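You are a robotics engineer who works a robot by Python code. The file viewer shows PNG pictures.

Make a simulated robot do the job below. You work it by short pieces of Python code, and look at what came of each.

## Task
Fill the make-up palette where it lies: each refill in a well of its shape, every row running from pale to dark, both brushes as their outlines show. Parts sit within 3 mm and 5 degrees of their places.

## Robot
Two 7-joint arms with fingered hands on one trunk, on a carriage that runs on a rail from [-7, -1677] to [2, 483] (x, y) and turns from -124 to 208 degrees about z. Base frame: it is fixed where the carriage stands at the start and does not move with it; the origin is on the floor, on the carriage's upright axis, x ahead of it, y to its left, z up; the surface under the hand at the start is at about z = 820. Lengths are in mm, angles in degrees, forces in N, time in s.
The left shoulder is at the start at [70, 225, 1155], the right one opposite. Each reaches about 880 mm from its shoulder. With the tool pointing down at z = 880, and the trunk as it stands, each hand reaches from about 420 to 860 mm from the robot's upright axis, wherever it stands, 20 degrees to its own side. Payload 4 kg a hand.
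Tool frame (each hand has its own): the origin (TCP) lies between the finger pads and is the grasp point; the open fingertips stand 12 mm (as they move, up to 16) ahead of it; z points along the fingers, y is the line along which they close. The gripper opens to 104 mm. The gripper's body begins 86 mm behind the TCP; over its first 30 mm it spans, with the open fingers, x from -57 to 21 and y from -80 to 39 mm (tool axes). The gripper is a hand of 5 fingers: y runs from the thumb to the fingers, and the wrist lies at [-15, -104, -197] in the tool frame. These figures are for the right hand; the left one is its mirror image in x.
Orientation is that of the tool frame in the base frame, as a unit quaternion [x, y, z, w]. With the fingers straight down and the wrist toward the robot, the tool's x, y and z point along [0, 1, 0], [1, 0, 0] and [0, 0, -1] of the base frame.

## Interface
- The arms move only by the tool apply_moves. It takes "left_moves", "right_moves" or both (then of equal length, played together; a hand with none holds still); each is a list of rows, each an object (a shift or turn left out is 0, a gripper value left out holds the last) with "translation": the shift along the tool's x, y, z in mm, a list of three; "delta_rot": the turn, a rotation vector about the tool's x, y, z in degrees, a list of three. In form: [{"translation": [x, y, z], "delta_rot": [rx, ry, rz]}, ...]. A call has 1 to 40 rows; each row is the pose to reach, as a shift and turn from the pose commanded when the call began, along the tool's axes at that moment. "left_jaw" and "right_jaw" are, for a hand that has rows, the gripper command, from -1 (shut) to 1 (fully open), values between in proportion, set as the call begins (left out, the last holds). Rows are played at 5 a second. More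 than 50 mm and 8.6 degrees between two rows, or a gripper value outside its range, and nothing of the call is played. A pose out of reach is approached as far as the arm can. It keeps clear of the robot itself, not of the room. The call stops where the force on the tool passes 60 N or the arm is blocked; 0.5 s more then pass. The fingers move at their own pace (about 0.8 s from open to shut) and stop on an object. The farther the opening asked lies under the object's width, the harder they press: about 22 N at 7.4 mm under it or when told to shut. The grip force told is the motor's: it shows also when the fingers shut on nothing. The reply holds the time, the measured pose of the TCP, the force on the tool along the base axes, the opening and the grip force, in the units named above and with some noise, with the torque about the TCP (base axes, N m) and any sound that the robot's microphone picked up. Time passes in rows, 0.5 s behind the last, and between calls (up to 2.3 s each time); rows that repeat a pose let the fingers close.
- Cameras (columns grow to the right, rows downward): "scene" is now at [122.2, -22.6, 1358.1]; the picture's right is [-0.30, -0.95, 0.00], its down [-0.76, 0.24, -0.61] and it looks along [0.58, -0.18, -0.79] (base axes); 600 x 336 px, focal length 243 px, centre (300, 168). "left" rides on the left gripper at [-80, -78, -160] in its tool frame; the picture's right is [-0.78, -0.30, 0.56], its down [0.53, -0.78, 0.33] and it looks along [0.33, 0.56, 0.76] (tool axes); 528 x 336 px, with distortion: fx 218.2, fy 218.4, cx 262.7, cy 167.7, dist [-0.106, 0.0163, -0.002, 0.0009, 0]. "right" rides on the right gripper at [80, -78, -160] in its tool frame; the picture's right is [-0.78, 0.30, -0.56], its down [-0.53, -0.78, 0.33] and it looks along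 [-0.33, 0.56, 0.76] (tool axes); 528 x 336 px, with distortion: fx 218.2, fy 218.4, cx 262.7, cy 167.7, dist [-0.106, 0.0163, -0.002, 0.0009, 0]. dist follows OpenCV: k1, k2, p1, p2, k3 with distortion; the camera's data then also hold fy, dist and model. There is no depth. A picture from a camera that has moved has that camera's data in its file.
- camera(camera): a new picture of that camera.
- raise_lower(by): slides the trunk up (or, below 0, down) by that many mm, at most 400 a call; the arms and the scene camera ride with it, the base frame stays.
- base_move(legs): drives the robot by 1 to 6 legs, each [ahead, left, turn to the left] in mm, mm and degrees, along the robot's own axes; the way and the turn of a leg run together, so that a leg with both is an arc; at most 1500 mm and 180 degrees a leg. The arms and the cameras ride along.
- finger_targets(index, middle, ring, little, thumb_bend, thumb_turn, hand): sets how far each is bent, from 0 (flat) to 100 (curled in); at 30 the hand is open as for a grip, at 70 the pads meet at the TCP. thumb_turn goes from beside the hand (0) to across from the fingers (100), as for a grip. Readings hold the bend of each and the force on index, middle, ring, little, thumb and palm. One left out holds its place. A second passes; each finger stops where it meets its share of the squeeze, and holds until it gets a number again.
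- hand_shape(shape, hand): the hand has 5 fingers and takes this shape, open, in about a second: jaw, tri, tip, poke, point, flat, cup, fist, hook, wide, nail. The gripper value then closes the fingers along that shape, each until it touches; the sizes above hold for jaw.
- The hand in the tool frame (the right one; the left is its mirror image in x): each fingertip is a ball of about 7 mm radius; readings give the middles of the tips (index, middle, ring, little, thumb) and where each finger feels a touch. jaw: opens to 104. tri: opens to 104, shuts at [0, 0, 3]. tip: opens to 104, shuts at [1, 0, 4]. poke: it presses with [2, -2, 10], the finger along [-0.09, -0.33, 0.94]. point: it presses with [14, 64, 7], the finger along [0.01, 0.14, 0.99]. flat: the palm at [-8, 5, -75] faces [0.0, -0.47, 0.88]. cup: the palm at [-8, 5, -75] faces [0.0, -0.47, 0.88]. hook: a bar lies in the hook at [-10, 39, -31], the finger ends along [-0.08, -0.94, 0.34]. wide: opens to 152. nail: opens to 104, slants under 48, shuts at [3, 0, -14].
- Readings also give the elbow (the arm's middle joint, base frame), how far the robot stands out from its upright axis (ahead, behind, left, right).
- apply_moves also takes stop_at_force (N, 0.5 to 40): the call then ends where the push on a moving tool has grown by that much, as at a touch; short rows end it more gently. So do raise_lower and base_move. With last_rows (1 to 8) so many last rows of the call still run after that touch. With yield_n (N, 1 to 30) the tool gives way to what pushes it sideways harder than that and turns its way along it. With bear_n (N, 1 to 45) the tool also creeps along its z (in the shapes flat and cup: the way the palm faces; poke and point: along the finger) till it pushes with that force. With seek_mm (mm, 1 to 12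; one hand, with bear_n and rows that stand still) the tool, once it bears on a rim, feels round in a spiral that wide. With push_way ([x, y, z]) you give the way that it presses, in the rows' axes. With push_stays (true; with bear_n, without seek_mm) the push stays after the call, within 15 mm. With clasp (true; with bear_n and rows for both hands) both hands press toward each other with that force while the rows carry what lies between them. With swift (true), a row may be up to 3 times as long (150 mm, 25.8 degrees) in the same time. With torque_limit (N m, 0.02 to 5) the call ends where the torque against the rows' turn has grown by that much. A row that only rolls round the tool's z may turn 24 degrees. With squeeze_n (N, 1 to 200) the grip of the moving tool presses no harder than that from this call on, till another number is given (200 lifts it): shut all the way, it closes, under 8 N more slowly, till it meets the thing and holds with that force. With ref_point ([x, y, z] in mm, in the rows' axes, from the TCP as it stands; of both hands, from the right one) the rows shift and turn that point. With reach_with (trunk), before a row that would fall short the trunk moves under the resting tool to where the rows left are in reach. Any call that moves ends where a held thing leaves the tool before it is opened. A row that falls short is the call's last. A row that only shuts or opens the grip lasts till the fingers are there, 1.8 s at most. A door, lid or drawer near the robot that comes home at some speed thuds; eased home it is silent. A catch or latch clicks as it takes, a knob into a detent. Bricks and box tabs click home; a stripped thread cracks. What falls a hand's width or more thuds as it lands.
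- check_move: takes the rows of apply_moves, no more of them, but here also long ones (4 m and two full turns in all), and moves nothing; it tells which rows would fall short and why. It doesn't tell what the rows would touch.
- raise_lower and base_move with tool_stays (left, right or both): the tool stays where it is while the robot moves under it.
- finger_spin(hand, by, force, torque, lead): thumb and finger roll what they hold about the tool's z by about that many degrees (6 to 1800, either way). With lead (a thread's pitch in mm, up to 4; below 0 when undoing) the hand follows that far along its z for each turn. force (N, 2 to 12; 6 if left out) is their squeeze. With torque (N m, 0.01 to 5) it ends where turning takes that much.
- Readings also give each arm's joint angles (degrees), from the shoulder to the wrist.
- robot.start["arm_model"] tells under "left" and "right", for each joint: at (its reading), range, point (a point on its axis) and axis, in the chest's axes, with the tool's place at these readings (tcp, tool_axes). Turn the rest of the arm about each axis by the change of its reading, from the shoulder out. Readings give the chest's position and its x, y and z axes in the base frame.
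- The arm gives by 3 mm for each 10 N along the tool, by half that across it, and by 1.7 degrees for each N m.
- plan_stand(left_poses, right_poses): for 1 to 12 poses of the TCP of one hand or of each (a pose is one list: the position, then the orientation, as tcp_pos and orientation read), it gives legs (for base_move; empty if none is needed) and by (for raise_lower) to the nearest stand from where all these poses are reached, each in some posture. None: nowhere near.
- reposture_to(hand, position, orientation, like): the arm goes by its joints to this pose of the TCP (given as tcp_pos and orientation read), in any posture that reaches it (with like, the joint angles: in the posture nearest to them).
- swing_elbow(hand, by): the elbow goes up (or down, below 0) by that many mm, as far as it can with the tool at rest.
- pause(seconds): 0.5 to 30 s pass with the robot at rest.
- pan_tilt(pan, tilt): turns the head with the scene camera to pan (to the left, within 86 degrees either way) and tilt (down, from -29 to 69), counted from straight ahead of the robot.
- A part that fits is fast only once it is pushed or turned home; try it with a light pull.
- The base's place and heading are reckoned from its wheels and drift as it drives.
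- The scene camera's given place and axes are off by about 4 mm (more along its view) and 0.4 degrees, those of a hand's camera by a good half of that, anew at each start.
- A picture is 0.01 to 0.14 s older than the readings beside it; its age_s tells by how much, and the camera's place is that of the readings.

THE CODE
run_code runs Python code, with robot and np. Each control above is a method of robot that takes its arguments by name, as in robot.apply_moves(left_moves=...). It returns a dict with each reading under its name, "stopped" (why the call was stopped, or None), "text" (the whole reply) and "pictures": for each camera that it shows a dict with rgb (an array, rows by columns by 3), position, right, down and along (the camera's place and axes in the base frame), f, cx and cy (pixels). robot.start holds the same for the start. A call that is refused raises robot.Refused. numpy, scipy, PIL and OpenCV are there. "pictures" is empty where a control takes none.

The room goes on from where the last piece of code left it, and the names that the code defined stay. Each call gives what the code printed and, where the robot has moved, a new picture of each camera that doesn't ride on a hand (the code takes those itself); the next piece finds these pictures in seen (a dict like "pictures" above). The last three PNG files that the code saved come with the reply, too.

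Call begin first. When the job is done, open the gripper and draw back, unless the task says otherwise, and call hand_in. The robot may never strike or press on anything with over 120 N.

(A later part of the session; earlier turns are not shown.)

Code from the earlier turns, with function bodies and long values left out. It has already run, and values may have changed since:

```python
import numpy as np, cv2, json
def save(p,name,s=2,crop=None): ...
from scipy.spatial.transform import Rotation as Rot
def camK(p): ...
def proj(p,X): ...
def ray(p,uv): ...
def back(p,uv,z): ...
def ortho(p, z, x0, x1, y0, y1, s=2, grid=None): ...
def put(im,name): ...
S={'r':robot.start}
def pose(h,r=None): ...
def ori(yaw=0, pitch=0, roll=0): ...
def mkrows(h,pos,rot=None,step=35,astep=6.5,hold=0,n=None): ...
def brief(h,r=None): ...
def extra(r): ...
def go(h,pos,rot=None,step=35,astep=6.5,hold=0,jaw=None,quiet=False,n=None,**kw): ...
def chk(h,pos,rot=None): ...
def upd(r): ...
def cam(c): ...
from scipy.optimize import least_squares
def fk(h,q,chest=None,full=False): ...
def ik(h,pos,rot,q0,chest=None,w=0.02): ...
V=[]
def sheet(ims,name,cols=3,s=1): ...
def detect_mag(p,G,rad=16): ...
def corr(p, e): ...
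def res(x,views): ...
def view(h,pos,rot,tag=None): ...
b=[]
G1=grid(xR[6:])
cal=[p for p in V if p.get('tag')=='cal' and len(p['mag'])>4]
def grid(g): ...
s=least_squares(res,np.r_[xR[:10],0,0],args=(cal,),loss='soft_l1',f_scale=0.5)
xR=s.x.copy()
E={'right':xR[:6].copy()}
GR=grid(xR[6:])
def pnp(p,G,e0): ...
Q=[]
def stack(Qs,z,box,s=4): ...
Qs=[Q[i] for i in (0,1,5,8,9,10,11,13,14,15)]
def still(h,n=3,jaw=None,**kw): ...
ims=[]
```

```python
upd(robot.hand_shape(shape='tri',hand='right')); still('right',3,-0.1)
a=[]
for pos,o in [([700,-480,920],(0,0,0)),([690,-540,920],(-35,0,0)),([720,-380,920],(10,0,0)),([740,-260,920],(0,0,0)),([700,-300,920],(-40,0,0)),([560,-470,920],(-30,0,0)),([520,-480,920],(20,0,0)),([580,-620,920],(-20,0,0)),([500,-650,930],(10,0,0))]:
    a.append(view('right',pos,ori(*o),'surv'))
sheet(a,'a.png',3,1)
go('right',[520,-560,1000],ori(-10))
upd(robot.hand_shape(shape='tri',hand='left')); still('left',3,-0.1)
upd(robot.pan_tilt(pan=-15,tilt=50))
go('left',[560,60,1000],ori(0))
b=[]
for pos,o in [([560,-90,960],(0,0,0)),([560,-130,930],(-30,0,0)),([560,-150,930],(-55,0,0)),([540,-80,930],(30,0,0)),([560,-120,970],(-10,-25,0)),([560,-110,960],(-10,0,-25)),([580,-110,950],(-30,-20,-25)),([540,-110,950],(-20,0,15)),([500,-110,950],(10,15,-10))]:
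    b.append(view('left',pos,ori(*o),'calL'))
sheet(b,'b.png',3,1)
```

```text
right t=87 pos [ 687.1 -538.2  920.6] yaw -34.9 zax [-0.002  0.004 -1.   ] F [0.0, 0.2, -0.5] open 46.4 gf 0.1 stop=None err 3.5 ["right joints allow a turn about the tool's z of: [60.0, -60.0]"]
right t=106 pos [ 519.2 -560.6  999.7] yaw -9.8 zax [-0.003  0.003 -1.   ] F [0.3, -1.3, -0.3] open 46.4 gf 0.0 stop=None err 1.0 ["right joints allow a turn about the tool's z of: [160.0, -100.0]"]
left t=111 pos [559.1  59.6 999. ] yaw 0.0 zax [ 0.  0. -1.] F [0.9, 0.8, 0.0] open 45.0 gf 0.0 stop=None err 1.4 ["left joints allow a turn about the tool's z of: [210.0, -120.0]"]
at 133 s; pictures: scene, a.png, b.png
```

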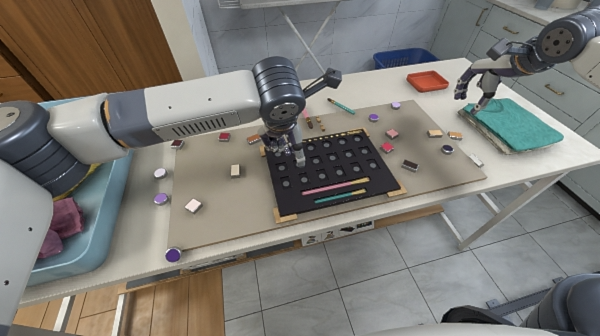

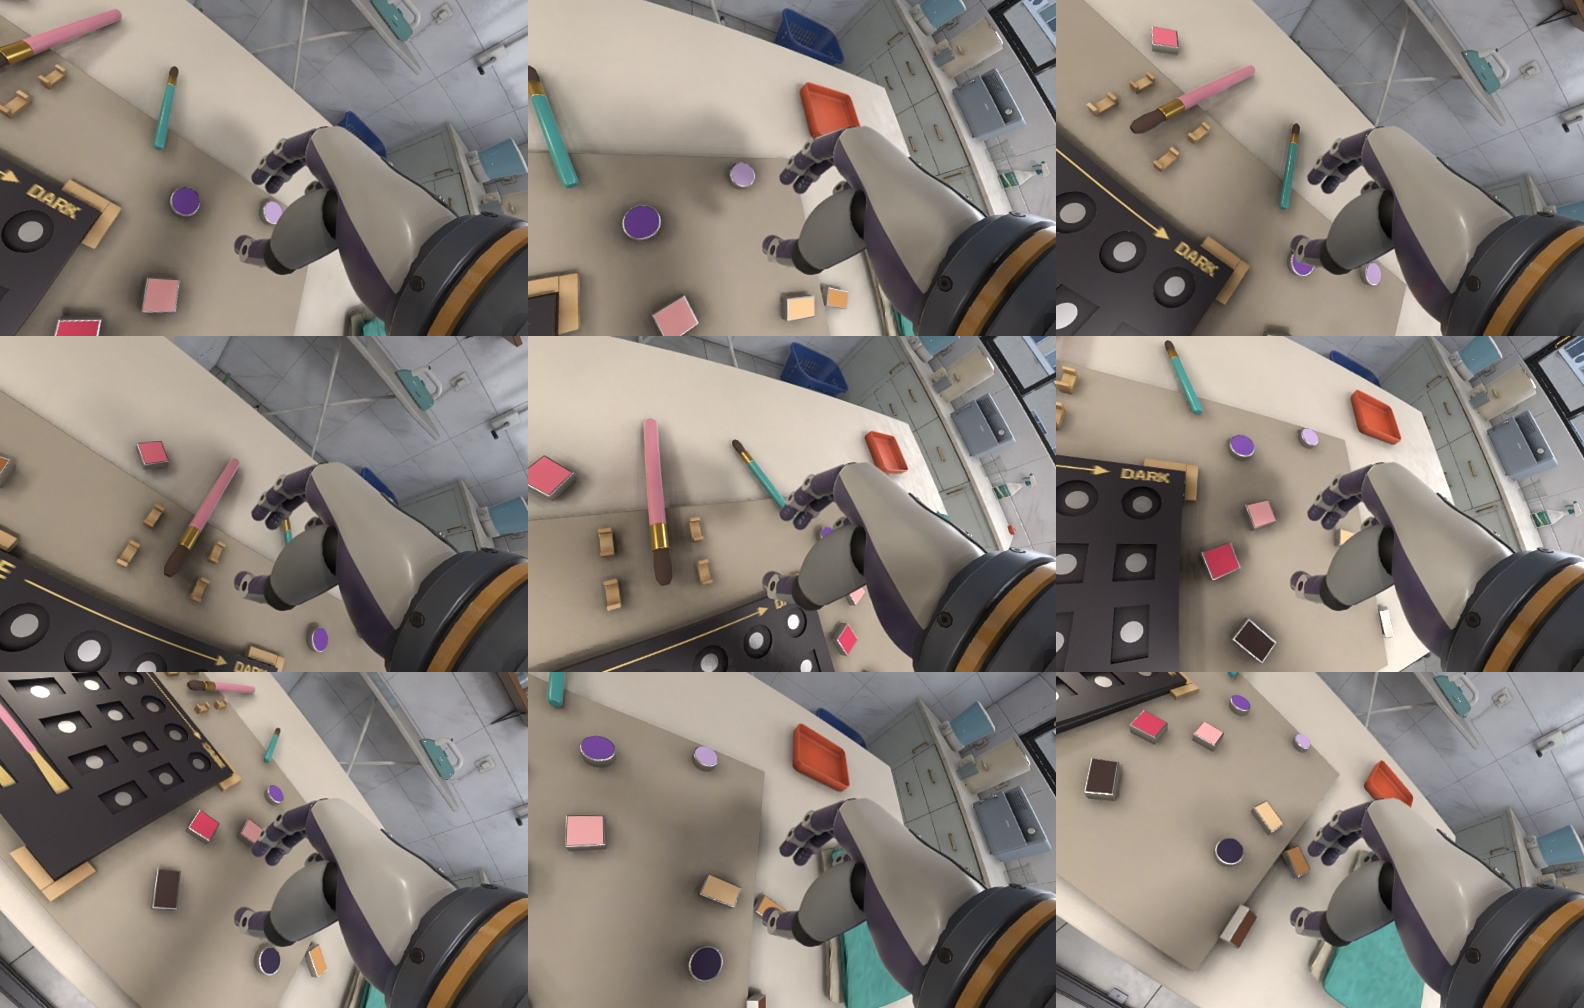

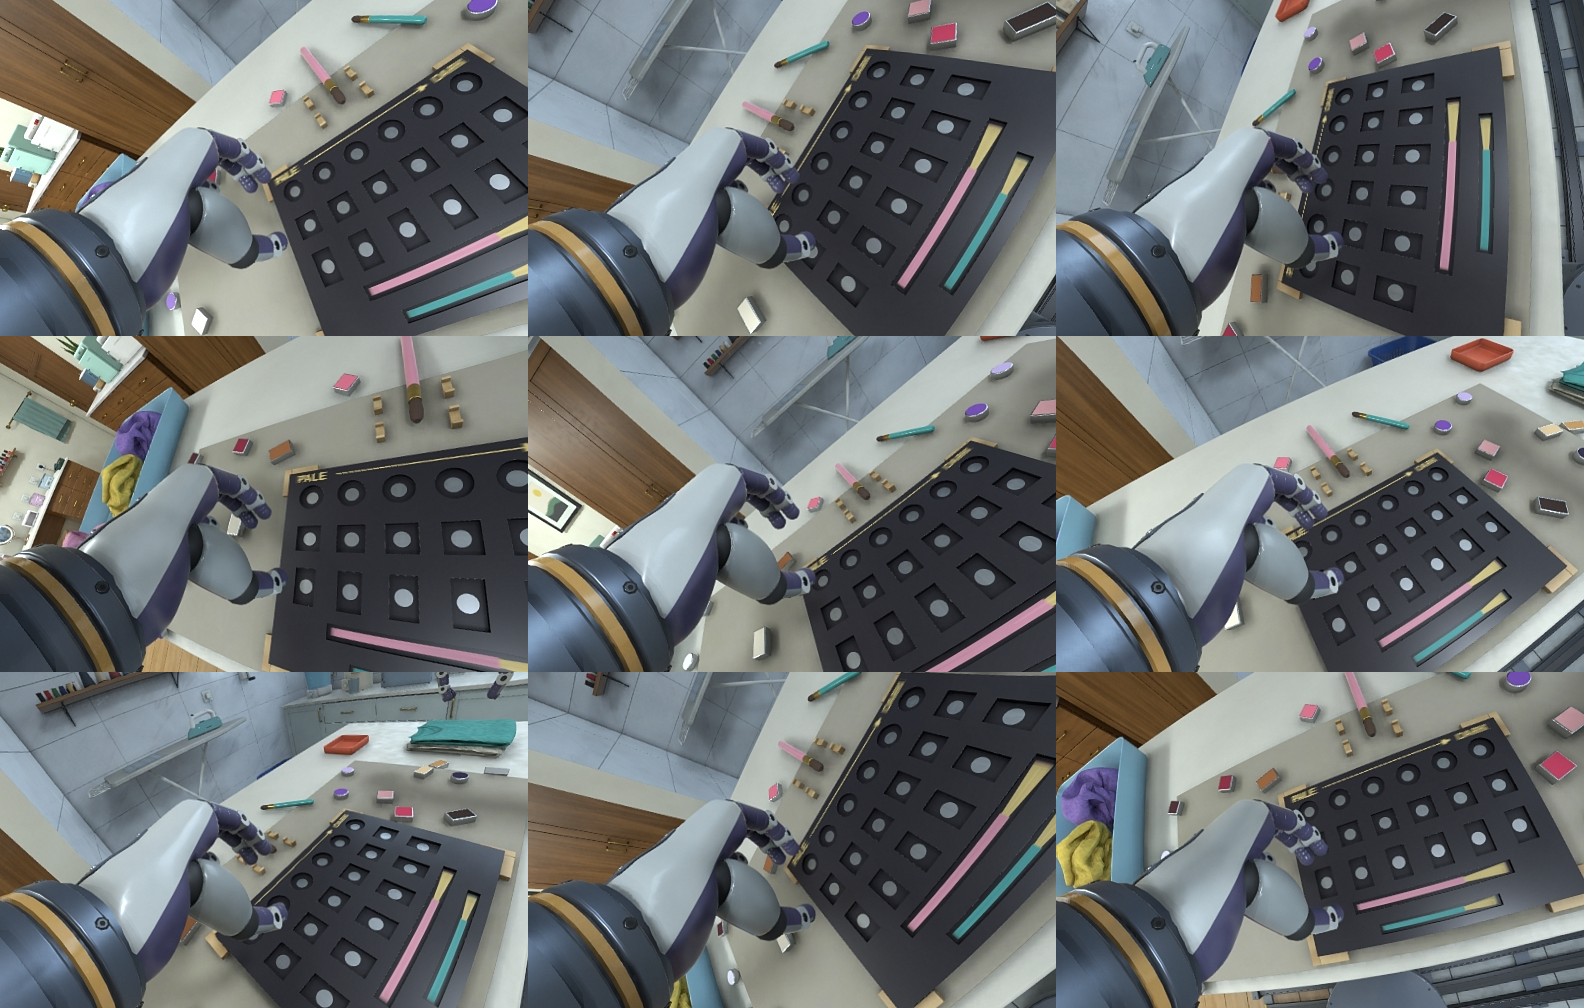

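```python
calL=[p for p in V if p.get('tag')=='calL']
for p in calL: p['mag']=detect_mag(p,GR,19); print(len(p['mag']),end=' ')
s=least_squares(res,np.r_[np.zeros(6),xR[6:]],args=(calL,),loss='soft_l1',f_scale=0.5)
for p in calL: p['mag']=detect_mag(corr(p,s.x[:6]),grid(s.x[6:])); print(len(p['mag']),end=' ')
s=least_squares(res,s.x,args=(calL,),loss='soft_l1',f_scale=0.5)
print(s.x.round(2),np.sqrt(np.mean(s.fun**2)))
xL=s.x.copy(); E['left']=xL[:6].copy(); GL=grid(xL[6:]); GG={'left':GL,'right':GR}
a=[]
for pos,o in [([700,-40,930],(0,0,0)),([700,100,940],(10,0,0)),([690,170,990],(0,0,0))]:
    a.append(view('left',pos,ori(*o),'surv'))
go('left',[560,160,1020],ori(0))
a.append(view('left',[450,200,1020],ori(-20),'surv'))
sheet(a,'a.png',2,1.5)
```

```text
17 17 16 12 17 16 15 18 17 17 17 17 13 17 16 16 18 17 [   1.68   -0.72   -2.83    0.27   -0.09    0.    560.84 -209.04  843.46   -0.13    0.24   -0.04] 0.4414476498820595
left t=141 pos [ 558.4  161.3 1019.1] yaw 0.2 zax [ 0.001  0.001 -1.   ] F [0.4, -0.2, -0.4] open 45.4 gf 0.0 stop=None err 2.2 ["left joints allow a turn about the tool's z of: [210.0, -140.0]"]
at 143 s; pictures: scene, a.png
```

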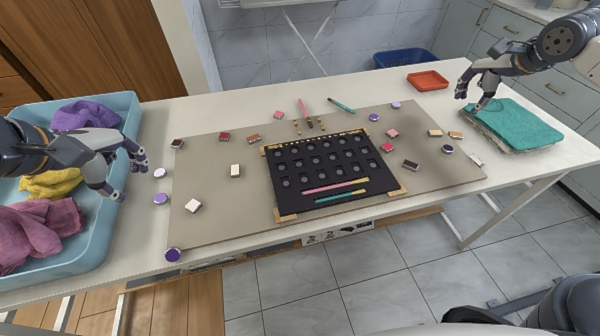

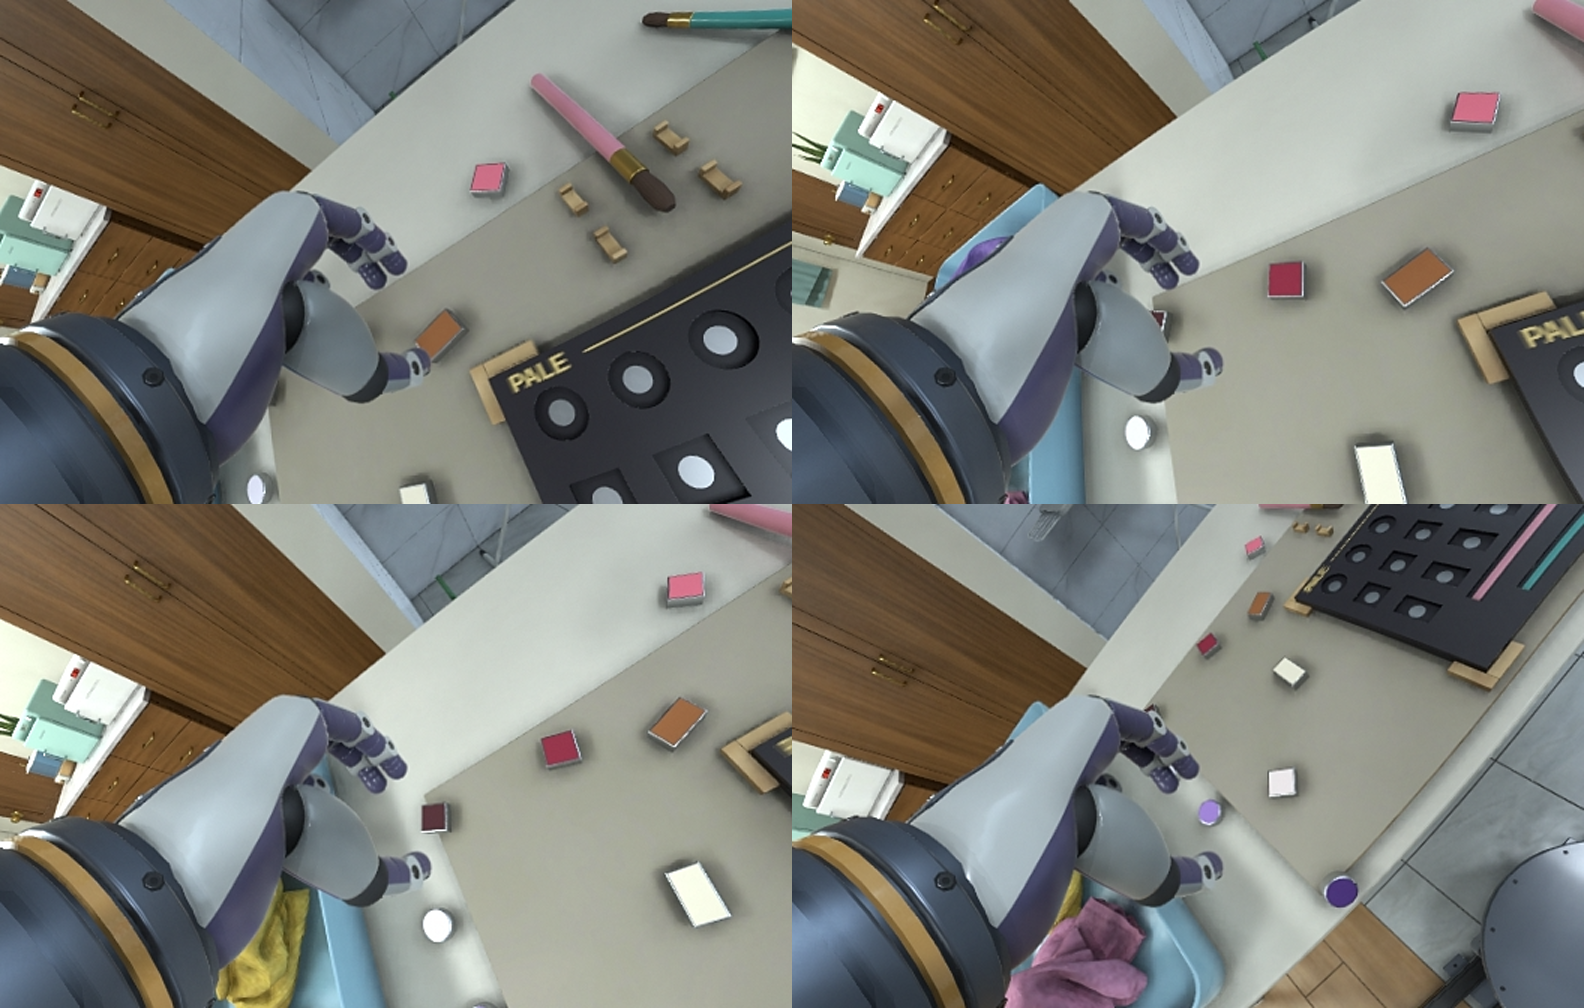

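```python
from scipy.ndimage import map_coordinates, gaussian_filter1d
def C(p):
    if 'cq' not in p: p['cq']=None; q=corr(p,E[p['hand']]); q.pop('cq'); p['cq']=q
    return p['cq']
DIM={'o':(14.,14.),'s':(13.,13.),'r':(18.,10.)}   # half sizes of the powder face (local x,y)
def outline(sh,a,b,n=12):
    if sh=='o':
        t=np.arange(4*n)*2*np.pi/(4*n); N=np.c_[np.cos(t),np.sin(t)]; return N*a,N
    u=np.linspace(-.8,.8,n); o=np.ones(n); z=np.zeros(n)
    Pp=np.r_[np.c_[a*o,b*u],np.c_[-a*o,b*u],np.c_[a*u,b*o],np.c_[a*u,-b*o]]
    N=np.r_[np.c_[o,z],np.c_[-o,z],np.c_[z,o],np.c_[z,-o]]
    return Pp,N
def panT(x):
    # x: x,y,z (top face), yaw, tilt about base x, tilt about base y
    return (Rot.from_rotvec([x[4],x[5],0],degrees=True)*Rot.from_euler('z',x[3],degrees=True)).as_matrix(),np.array(x[:3])
def samp(q,uv):
    im=q['rgb'].astype(np.float32); uv=uv.astype(np.float32); sh=uv.shape[:-1]
    return cv2.remap(im,uv[...,0].reshape(sh[0],-1),uv[...,1].reshape(sh[0],-1),cv2.INTER_LINEAR,borderMode=cv2.BORDER_REPLICATE).reshape(sh+(3,))
def w3(R,t,L): return np.concatenate([L,np.zeros(L.shape[:-1]+(1,))],-1)@R.T+t
def edges(q,sh,x,a,b,rng=4.,mask=None):
    R,t=panT(x); Pp,N=outline(sh,a,b)
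    uvc=proj(q,t)
    if not(12<uvc[0]<q['rgb'].shape[1]-12 and 12<uvc[1]<q['rgb'].shape[0]-12): return None
    g=np.stack(np.meshgrid(np.linspace(-.4,.4,7)*a,np.linspace(-.4,.4,7)*b),-1)
    cs=samp(q,proj(q,w3(R,t,g))).reshape(-1,3); ref=np.median(cs,0)
    if np.percentile(np.linalg.norm(cs-ref,axis=1),80)>22: return None
    ss=np.arange(-rng-1,rng+3,0.1); L=Pp[:,None]+N[:,None]*ss[None,:,None]
    UV=proj(q,w3(R,t,L)); col=samp(q,UV); out=[]
    for i in range(len(Pp)):
        if UV[i].min()<1 or UV[i,:,0].max()>q['rgb'].shape[1]-2 or UV[i,:,1].max()>q['rgb'].shape[0]-2: continue
        c0=col[i,:8].mean(0)
        if np.linalg.norm(c0-ref)>28: continue
        D=np.linalg.norm(col[i]-ref,axis=1)
        j=np.argmax(D>32)
        if j==0 or j>len(ss)-22: continue
        th=max(0.5*D[j:j+18].max(),20); j=max(j-6,0)+np.argmax(D[max(j-6,0):]>th)
        out.append((i,UV[i,j]))
    if len(out)<14: return None
    return np.array([o[0] for o in out]),np.array([o[1] for o in out]),ref
def fitpan(qs,sh,x0,free=(0,1,2,3),dims=False,it=4,rng=4.,ab=None,verbose=False):
    x=np.array(list(x0)+[0]*(6-len(x0))+list(ab or DIM[sh]),float)
    free=[f for f in free if not(sh=='o' and f==3)]
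    if dims: free=free+([6,7] if sh=='r' else [6])
    for k in range(it):
        obs=[]
        for q in qs:
            e=edges(q,sh,x,x[6],x[7],rng if k<it-2 else min(rng,2.5))
            if e is not None: obs.append((q,e[0],ray(q,e[1]),e[2]))
        if not obs: return None
        def f(v):
            y=x.copy(); y[free]=v
            if sh!='r': y[7]=y[6]
            R,t=panT(y); Pp,N=outline(sh,y[6],y[7]); o=[]
            for q,ii,(c,d),_ in obs:
                cl=R.T@(c-t); dl=d@R; L=cl[:2]+dl[:,:2]*(-cl[2]/dl[:,2])[:,None]
                r_=np.linalg.norm(L,axis=1)-y[6] if sh=='o' else ((L-Pp[ii])*N[ii]).sum(1)
                o.append(r_*np.clip(230/np.linalg.norm(c-t),0,1.2)*np.abs(dl[:,2]).mean())
            return np.concatenate(o)
        s=least_squares(f,x[free],loss='soft_l1' if k<it-1 else 'cauchy',f_scale=0.3); x[free]=s.x
        if sh!='r': x[7]=x[6]
    return dict(x=x,sh=sh,n=len(obs),npts=len(s.fun),rms=np.median(np.abs(s.fun))*1.48,qs=[o[0] for o in obs],col=[o[3] for o in obs])
def overlay(q,sh,x,H=13,rim=1.,sz=36,s=5):
    R,t=panT(x); uv=proj(q,t); u0,v0=int(uv[0])-sz,int(uv[1])-sz
    M=np.array([[s,0,-s*u0],[0,s,-s*v0]],float)
    im=cv2.warpAffine(np.ascontiguousarray(q['rgb']),M,(2*sz*s,2*sz*s),flags=cv2.INTER_CUBIC)
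    a,b=x[6],x[7]
    for (da,dz,colr) in [(0,0,(0,255,0)),(rim,-H,(0,255,255))]:
        Pp=outline('o',a+da,a+da)[0] if sh=='o' else outline(sh,a+da,b+da,6)[0]
        W=np.c_[Pp,np.full(len(Pp),dz)]@R.T+t
        for u in (proj(q,W)-[u0,v0])*s: cv2.circle(im,(int(round(u[0])),int(round(u[1]))),1,colr,-1)
    return im
def near(pos,dmax=330,hand=None,views=None):
    return [C(p) for p in (views or V) if (hand is None or p['hand']==hand) and np.linalg.norm(np.array(p['position'])-pos[:3])<dmax]
init={'s2':('s',[612,-452,848,15]),'s4':('s',[557,-408,848,15]),'r6':('r',[478,-440,848,40]),'r2':('r',[578,-582,848,75]),'o6':('o',[507,-577,848,0]),'o4':('o',[700,-430,848,0]),'o2':('o',[740,-535,848,0])}
ims=[]
for k,(sh,x0) in init.items():
    qs=near(np.array(x0[:3]),300,'right')
    # coarse centre first
    f=fitpan(qs,sh,x0,dims=False,it=6,rng=7)
    if f is None: print(k,'none'); continue
    f=fitpan(qs,sh,f['x'][:6],dims=True,it=4,rng=3)
    print(k,f['x'].round(1),f['n'],round(f['rms'],2))
    ims+=[overlay(q,sh,f['x']) for q in (f['qs']*2)[:2]]
sheet(ims,'a.png',4)
```

```text
s2 [ 611.1 -452.7  845.    17.4    0.     0.    13.6   13.6] 5 0.54
s4 [ 559.3 -407.5  844.1   19.7    0.     0.    13.4   13.4] 3 0.2
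r6 [ 477.9 -436.4  845.3   42.9    0.     0.    18.5   10.3] 4 0.2
r2 [ 577.8 -584.4  845.2   75.     0.     0.    18.5   10.7] 6 0.36
o6 [ 507.2 -578.1  844.5    0.     0.     0.    14.5   14.5] 7 0.43
o4 [ 699.7 -432.3  846.4    0.     0.     0.    14.2   14.2] 4 0.28
o2 [ 745.  -541.7  840.5    0.     0.     0.    14.6   14.6] 2 0.35
at 143 s; pictures: a.png
```

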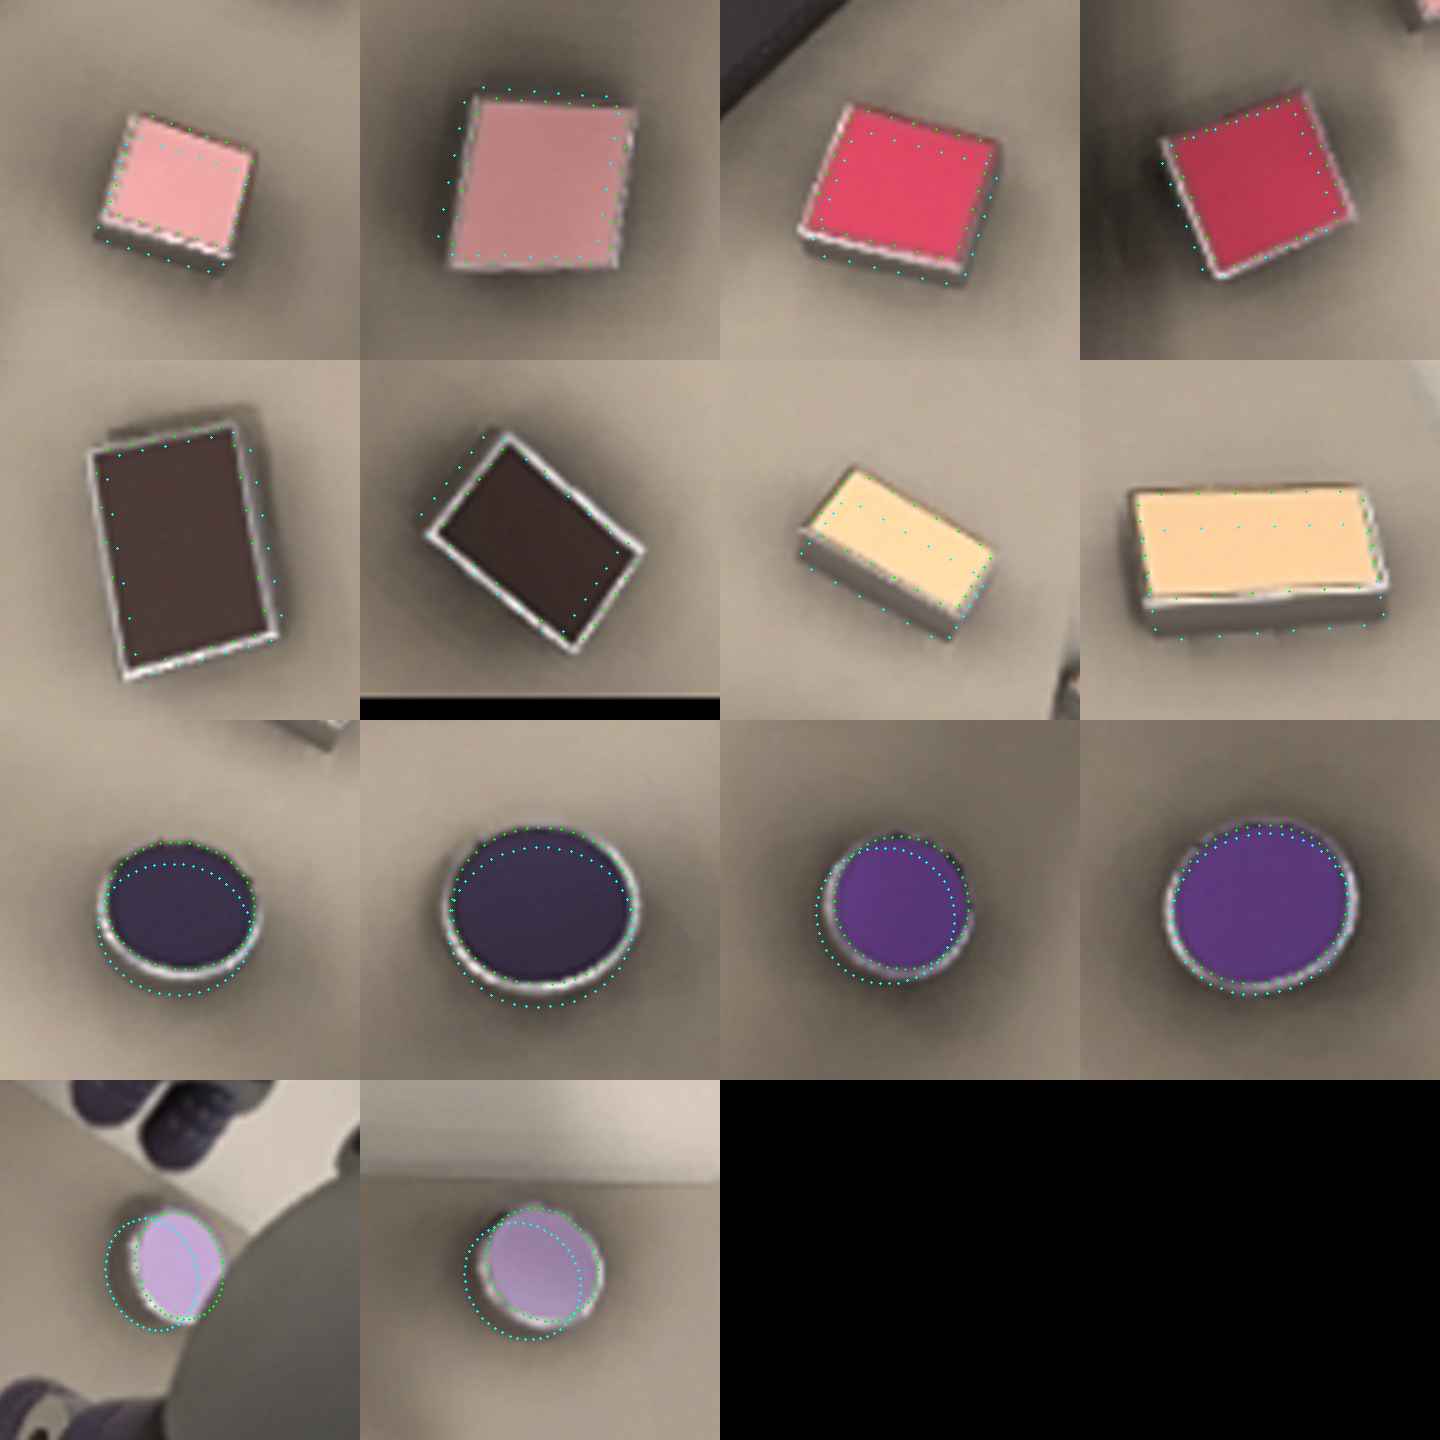

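```python
def settle(h,pos,rot,tol=0.4,it=3,**kw):
    for i in range(it):
        p,R=pose(h)
        if np.linalg.norm(p-pos)<tol and np.degrees((R.inv()*rot).magnitude())<0.35: break
        go(h,pos,rot,hold=2,quiet=True,**kw)
def down(h,dz,F=2.5,step=2.,**kw):
    p,R=pose(h); n=int(np.ceil(abs(dz)/step))
    return go(h,p+[0,0,-dz],R,n=n,quiet=True,stop_at_force=F,**kw)
go('left',[520,130,1020],ori(-10),quiet=True)
go('right',[660,-520,900],ori(0),quiet=True)
go('right',[660,-520,856],ori(0),hold=1)
r=down('right',22,2.5,1.0)
print(r['text'])
r=upd(robot.pause(seconds=0.6)); print(brief('right'),r['right_fingertips'],r['right_finger forces'])
go('right',[660,-520,890],ori(0),quiet=True)
```

```text
right t=147 pos [ 660.1 -519.6  855.3] yaw -0.2 zax [ 0.003 -0.003 -1.   ] F [-0.5, 0.4, -0.6] open 46.4 gf 0.1 stop=None err 0.8 ["right joints allow a turn about the tool's z of: [110.0, -40.0]"]
right t=150 pos [ 660.5 -519.8  843.6] yaw -0.2 zax [ 0.003 -0.003 -1.   ] F [-0.3, 0.5, -0.2] open 47.2 gf 0.1 stop=stopped in row 15 (right hand): the force on the tool changed by as much as was asked; the commanded pose now lies on the row's line, as far along as the tool got err 10.3 ["right joints allow a turn about the tool's z of: [110.0, -40.0]", "stopped in row 15 (right hand): the force on the tool changed by as much as was asked; the commanded pose now lies on the row's line, as far along as the tool got"]
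time_s: 150.4
left_tcp_pos: [519.8, 128.4, 1019.9]
left_orientation: [0.766, 0.643, -0.002, -0.002]
left_ft_force: [-0.5, 0.0, -0.8]
left_torque: [0.0, 0.01, 0.01]
left_opening: 45.4
left_grasp_force: 0.1
left_shape: tri
left_bend: [52.0, 52.0, 95.0, 96.0, 53.0, 100.0]
left_finger forces: [0.0, 0.1, 0.1, 0.0, 0.1, 0.0]
left_fingertips: [[-9.1, 31.8, 4.3], [9.2, 29.9, 4.3], [24.8, -7.6, -54.8], [36.3, -9.1, -61.8], [0.5, -31.0, 3.3]]
left_joint angles: [98.5, 47.2, -87.8, 120.4, 66.2, -78.4, 65.9]
left_elbow: [311.9, 463.4, 1191.9]
right_tcp_pos: [660.5, -519.8, 843.6]
right_orientation: [0.708, 0.706, 0.0, 0.002]
right_ft_force: [-0.3, 0.5, -0.2]
right_torque: [-0.03, -0.03, -0.03]
right_opening: 47.2
right_grasp_force: 0.1
right_shape: tri
right_bend: [52.0, 52.0, 95.0, 96.0, 51.0, 100.0]
right_finger forces: [0.1, 0.3, 0.0, 0.0, 0.1, 0.0]
right_fingertips: [[8.9, 30.2, 3.9], [-9.6, 30.1, 4.0], [-26.1, -6.9, -55.2], [-35.8, -7.5, -62.1], [-0.5, -33.2, 2.4]]
right_touch: [-, [-12.7, 29.7, 11.9], -, -, -]
right_joint angles: [64.6, 60.6, -68.5, 61.9, 79.7, -46.3, -0.4]
right_elbow: [235.3, -508.9, 1078.9]
right joints allow a turn about the tool's z of: [110.0, -40.0]
trunk travel left (down, up): [-648.0, 292.0]
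robot x, y, heading: [-3.1, 1.8, 0.4]
stands out: [726.0, 228.0, 703.0, 1898.0]
chest position: [-0.3, 0.8, 1152.5]
chest axes: [[1.0, 0.0, 0.0001], [0.0, 1.0, -0.0001], [-0.0001, 0.0001, 1.0]]
head pan, tilt: [-15.0, 49.9]
stopped in row 15 (right hand): the force on the tool changed by as much as was asked; the commanded pose now lies on the row's line, as far along as the tool got
right t=151 pos [ 660.5 -520.1  843.7] yaw -0.3 zax [ 0.003 -0.003 -1.   ] F [1.0, -0.7, 0.9] open 46.8 gf 0.0 stop=None [[8.9, 30.2, 3.9], [-8.1, 30.1, 4.5], [-26.1, -6.9, -55.2], [-35.8, -7.5, -62.1], [-0.5, -33.2, 2.4]] [0.0, 0.3, 0.0, 0.0, 0.0, 0.0]
at 152 s; pictures: scene
```

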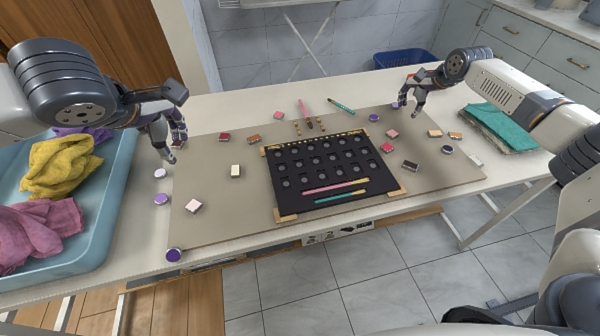

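```python
def look(h,tag=None,wait=True):
    if wait: upd(robot.pause(seconds=0.5))
    p=cam(h); p['hand']=h; p['tag']=tag; V.append(p); return p
DIM={'o':(14.4,14.4),'s':(13.4,13.4),'r':(18.4,10.4)}
h='right'
go(h,[559.3,-407.5,890],ori(19.7),quiet=True,jaw=-0.2)
go(h,[559.3,-407.5,868],ori(19.7),hold=2)
p=look(h)
f=fitpan([C(p)],'s',[559.3,-407.5,845,19.7],free=(0,1,3))
print(f['x'].round(2),f['npts'],f['rms'])
put(overlay(C(p),'s',f['x'],sz=80,s=5),'a.png')
```

```text
right t=153 pos [ 560.4 -410.3  887.7] yaw 19.4 zax [ 0.001  0.002 -1.   ] F [0.3, 0.4, 0.8] open 42.4 gf 0.1 stop=None err 3.8 ["right joints allow a turn about the tool's z of: [170.0, -160.0]"]
right t=154 pos [ 558.6 -406.6  868. ] yaw 19.8 zax [ 0.002 -0.001 -1.   ] F [-1.0, -0.1, 0.2] open 42.4 gf 0.1 stop=None err 1.1 ["right joints allow a turn about the tool's z of: [170.0, -160.0]"]
[ 559.07 -406.55  845.     20.4     0.      0.     13.4    13.4 ] 48 0.2411918329934385
at 155 s; pictures: scene, a.png
```

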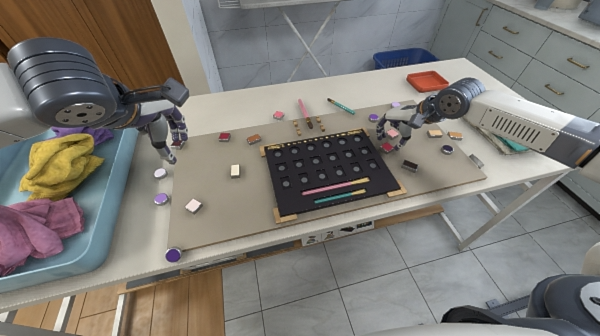

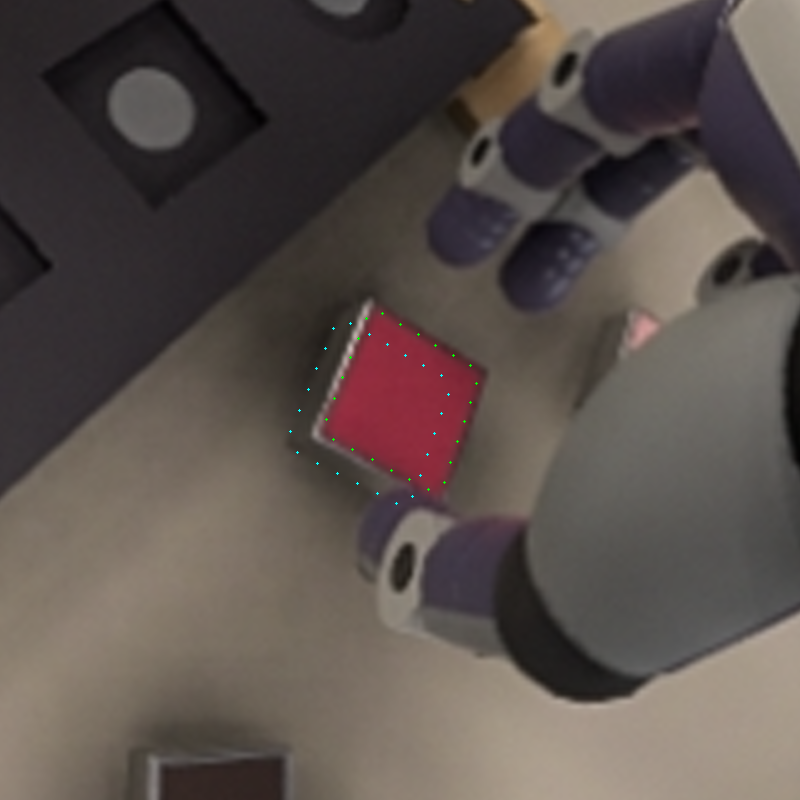

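```python
def tips(h): 
    r=S['r']; t=r[h+'_fingertips']; return 'tips %s ff %s touch %s'%([t[0],t[1],t[4]],r[h+'_finger forces'],r.get(h+'_touch'))
def intool(h,x,r=None):
    p,R=pose(h,r); M,t=panT(x); return R.inv().apply(t-p),R.inv()*Rot.from_matrix(M)
def toworld(h,it,r=None):
    p,R=pose(h,r); t=p+R.apply(it[0]); M=(R*it[1]); n=M.apply([0,0,1])
    ax=np.cross([0,0,1],n); sn=np.linalg.norm(ax); rv=ax/sn*np.arctan2(sn,n[2]) if sn>1e-9 else np.zeros(3)
    Y=(Rot.from_rotvec(rv).inv()*M).as_rotvec(degrees=True)[2]
    return np.r_[t,Y,np.degrees(rv[:2])]
x=f['x']
go(h,[x[0],x[1],855],ori(x[3]),hold=1,quiet=True)
go(h,[x[0],x[1],845.5],ori(x[3]),step=3,hold=1,stop_at_force=4)
print(tips(h))
r=still(h,6,-1,squeeze_n=7); print(brief(h),tips(h),extra(r))
p=look(h); f1=fitpan([C(p)],'s',x[:6],free=(0,1,3)); print(f1['x'].round(2),f1['npts'],f1['rms'])
IT=intool(h,f1['x']); print(IT[0].round(2))
i1=overlay(C(p),'s',f1['x'],sz=50,s=6)
pp,R=pose(h); go(h,pp+[0,0,45],R,step=10,hold=1); print(tips(h))
p=look(h); xw=toworld(h,IT); f2=fitpan([C(p)],'s',xw,free=(0,1,3)); print((f2['x'][:6]-xw).round(2),f2['npts'],f2['rms'])
sheet([i1,overlay(C(p),'s',f2['x'],sz=50,s=6)],'a.png',2)
```

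```text
right t=156 pos [ 560.5 -404.8  845.2] yaw 20.6 zax [ 0.001 -0.003 -1.   ] F [-0.2, 0.5, 1.0] open 42.4 gf 0.1 stop=None err 2.3 ["right joints allow a turn about the tool's z of: [170.0, -160.0]"]
tips [[9.3, 27.6, 4.2], [-9.6, 28.6, 3.1], [0.3, -28.2, 2.4]] ff [0.0, 0.0, 0.1, 0.0, 0.0, 0.0] touch None
right t=158 pos [ 560.5 -404.6  845.4] yaw 20.6 zax [ 0.001 -0.003 -1.   ] F [-0.4, 0.4, 0.1] open 26.3 gf 7.1 stop=None tips [[7.8, 18.2, 3.4], [-9.3, 18.3, 3.2], [0.8, -21.8, 2.4]] ff [3.9, 2.6, 0.0, 0.0, 6.1, 0.1] touch [[8.2, 13.7, 4.7], [-9.5, 14.3, 2.4], None, None, [-0.2, -16.1, 3.1]] ["right joints allow a turn about the tool's z of: [170.0, -160.0]"]
[ 558.36 -409.4   845.     21.85    0.      0.     13.4    13.4 ] 48 0.4310757673062449
[-3.74 -3.7   0.41]
right t=160 pos [ 558.3 -405.7  891.4] yaw 20.6 zax [ 0.001 -0.003 -1.   ] F [0.2, 0.0, -0.1] open 26.0 gf 6.7 stop=None err 2.7 ["right joints allow a turn about the tool's z of: [170.0, -160.0]"]
tips [[7.8, 18.6, 3.2], [-9.3, 18.3, 3.2], [-1.1, -21.8, 3.2]] ff [3.6, 2.6, 0.0, 0.0, 6.1, 0.0] touch [[7.9, 13.9, 3.9], [-9.5, 14.6, 3.1], None, None, [-0.7, -16.9, 3.0]]
[-1.14  2.92  0.    4.07  0.    0.  ] 48 0.7838340616370686
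at 161 s; pictures: scene, a.png
```

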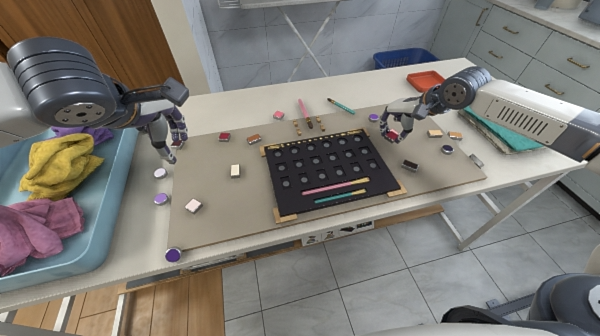

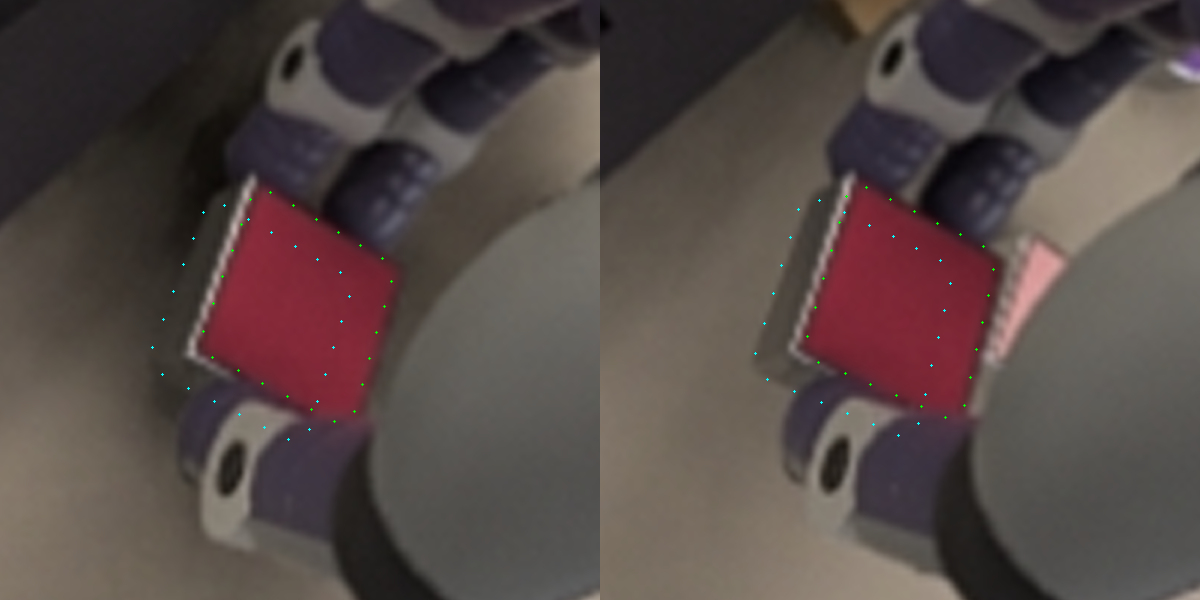

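```python
for pp_,x0 in [(V[-2],f1['x'][:6]),(V[-1],f2['x'][:6])]:
    for fr in [(0,1,2,3),(0,1,3,4,5),(0,1,2,3,4,5)]:
        g=fitpan([C(pp_)],'s',x0,free=fr,it=5); it_=intool('right',g['x'],pp_['read'])
        print(fr,g['x'][:6].round(1),g['npts'],round(g['rms'],2),it_[0].round(1))
    print(pp_['position'],pp_['read']['right_tcp_pos'],pose('right',pp_['read'])[1].inv().apply(pp_['position']-pose('right',pp_['read'])[0]))
sheet([overlay(C(V[-1]),'s',g['x'],sz=36,s=10),cv2.resize(V[-1]['rgb'][150:222,215:287],None,fx=10,fy=10,interpolation=cv2.INTER_CUBIC)],'a.png',2)
```

```text
(0, 1, 2, 3) [ 559.8 -410.1  842.4   20.8    0.     0. ] 48 0.36 [-4.9 -2.5  3. ]
(0, 1, 3, 4, 5) [ 558.3 -409.5  845.    19.3   -3.3    3.7] 48 0.26 [-3.8 -3.8  0.4]
(0, 1, 2, 3, 4, 5) [ 555.2 -408.   850.    19.2   -1.4    7.1] 48 0.14 [-1.4 -6.1 -4.6]
[ 457.2 -357.6 1007.4] [560.5, -404.6, 845.4] [  79.91255154  -80.21669623 -162.18247671]
(0, 1, 2, 3) [ 561.6 -409.7  882.7   22.1    0.     0. ] 48 0.31 [-4.3  0.3  9.3]
(0, 1, 3, 4, 5) [ 556.5 -407.8  891.6   20.1   -4.8    5.9] 48 0.26 [-0.7 -3.9  0.4]
(0, 1, 2, 3, 4, 5) [ 554.2 -406.7  895.4   20.3   -3.6    8.4] 48 0.26 [ 1.1 -5.7 -3.4]
[ 457.5 -356.2 1050.7] [559.9, -405.8, 892.0] [  82.03830538  -78.45715941 -158.88927147]
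at 161 s; pictures: a.png
```

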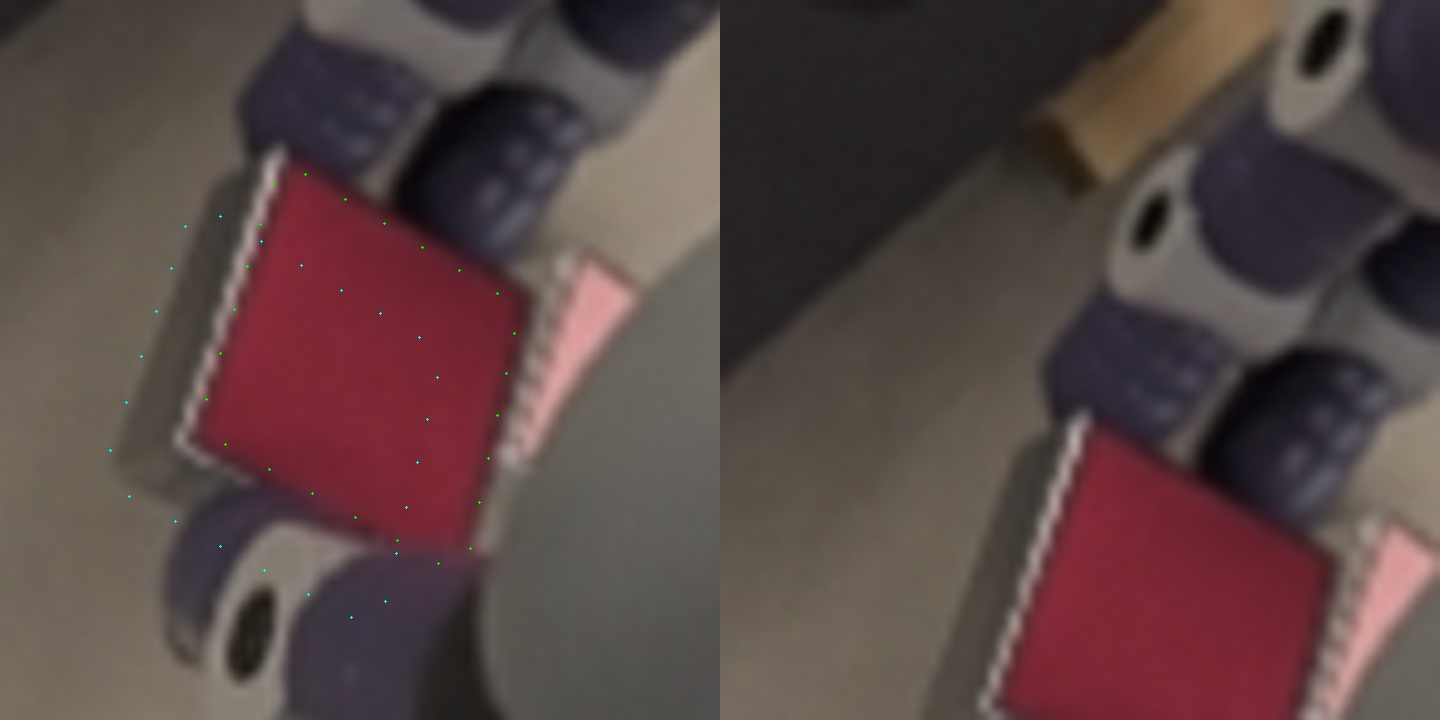

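```python
for p in V[-24:]:
    hh=p['hand']; a,R=pose(hh,p['read']); print(hh,p['tag'],R.inv().apply(p['position']-a).round(1),R.inv().apply(p['along']).round(3))
for i in range(5):
    r=upd(robot.pause(seconds=0.5)); p=cam('right'); a,R=pose('right')
    print(r['time_s'],a,r['right_orientation'],r['chest position'],p['position'],R.inv().apply(p['position']-a).round(1),r['right_joint angles'])
```

```text
right surv [  78.7  -77.2 -161.4] [-0.333  0.555  0.762]
right surv [  79.4  -78.9 -161.8] [-0.332  0.557  0.761]
right surv [  79.6  -79.4 -159.3] [-0.336  0.556  0.761]
right surv [  78.1  -77.6 -160.6] [-0.334  0.555  0.762]
right surv [  80.8  -79.2 -161.3] [-0.335  0.556  0.76 ]
right surv [  81.8  -79.5 -161.5] [-0.336  0.556  0.761]
right surv [  81.9  -78.4 -160.6] [-0.335  0.556  0.76 ]
right surv [  80.   -78.2 -161. ] [-0.333  0.555  0.762]
left calL [ -79.8  -78.5 -162. ] [0.334 0.555 0.762]
left calL [ -81.3  -78.1 -159.2] [0.336 0.556 0.761]
left calL [ -80.3  -78.3 -160.3] [0.335 0.554 0.762]
left calL [ -79.2  -76.5 -160.6] [0.334 0.557 0.761]
left calL [ -79.6  -78.8 -159.4] [0.334 0.557 0.76 ]
left calL [ -81.6  -78.6 -160.7] [0.333 0.555 0.762]
left calL [ -82.7  -78.  -159.3] [0.335 0.557 0.76 ]
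left calL [ -80.   -79.3 -160.4] [0.333 0.555 0.762]
left calL [ -79.3  -79.4 -160.4] [0.333 0.556 0.761]
left surv [ -80.7  -77.9 -160.7] [0.335 0.556 0.761]
left surv [ -80.5  -77.4 -161.3] [0.334 0.557 0.76 ]
left surv [ -79.   -78.9 -161.1] [0.334 0.555 0.762]
left surv [ -81.5  -77.6 -159.5] [0.336 0.555 0.761]
right None [  80.7  -78.1 -161.2] [-0.331  0.557  0.762]
right None [  79.9  -80.2 -162.2] [-0.333  0.557  0.761]
right None [  82.   -78.5 -158.9] [-0.333  0.556  0.762]
161.4 [ 559.9 -405.7  892. ] [0.569, 0.822, -0.001, 0.001] [0.2, 0.2, 1153.1] [ 457.5 -356.1 1050.8] [  82.   -78.5 -159. ] [62.4, 76.1, -68.0, 98.0, 82.6, -49.1, 0.3]
161.9 [ 559.9 -405.7  892. ] [0.569, 0.822, -0.001, 0.001] [0.2, 0.2, 1153.1] [ 457.5 -356.1 1050.7] [  82.   -78.5 -158.9] [62.4, 76.1, -68.0, 98.0, 82.6, -49.1, 0.3]
162.5 [ 559.9 -405.7  892. ] [0.569, 0.822, -0.001, 0.001] [0.2, 0.2, 1153.1] [ 457.5 -356.1 1050.7] [  82.   -78.5 -158.9] [62.4, 76.1, -68.0, 98.0, 82.6, -49.1, 0.3]
163.0 [ 559.9 -405.7  892. ] [0.569, 0.822, -0.001, 0.001] [0.2, 0.2, 1153.1] [ 457.5 -356.1 1050.7] [  82.   -78.5 -158.9] [62.4, 76.1, -68.0, 98.0, 82.6, -49.1, 0.3]
163.5 [ 559.9 -405.7  892. ] [0.569, 0.822, -0.001, 0.001] [0.2, 0.2, 1153.1] [ 457.5 -356.1 1050.7] [  82.   -78.5 -158.9] [62.4, 76.1, -68.0, 98.0, 82.6, -49.1, 0.3]
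at 163 s; pictures: scene
```

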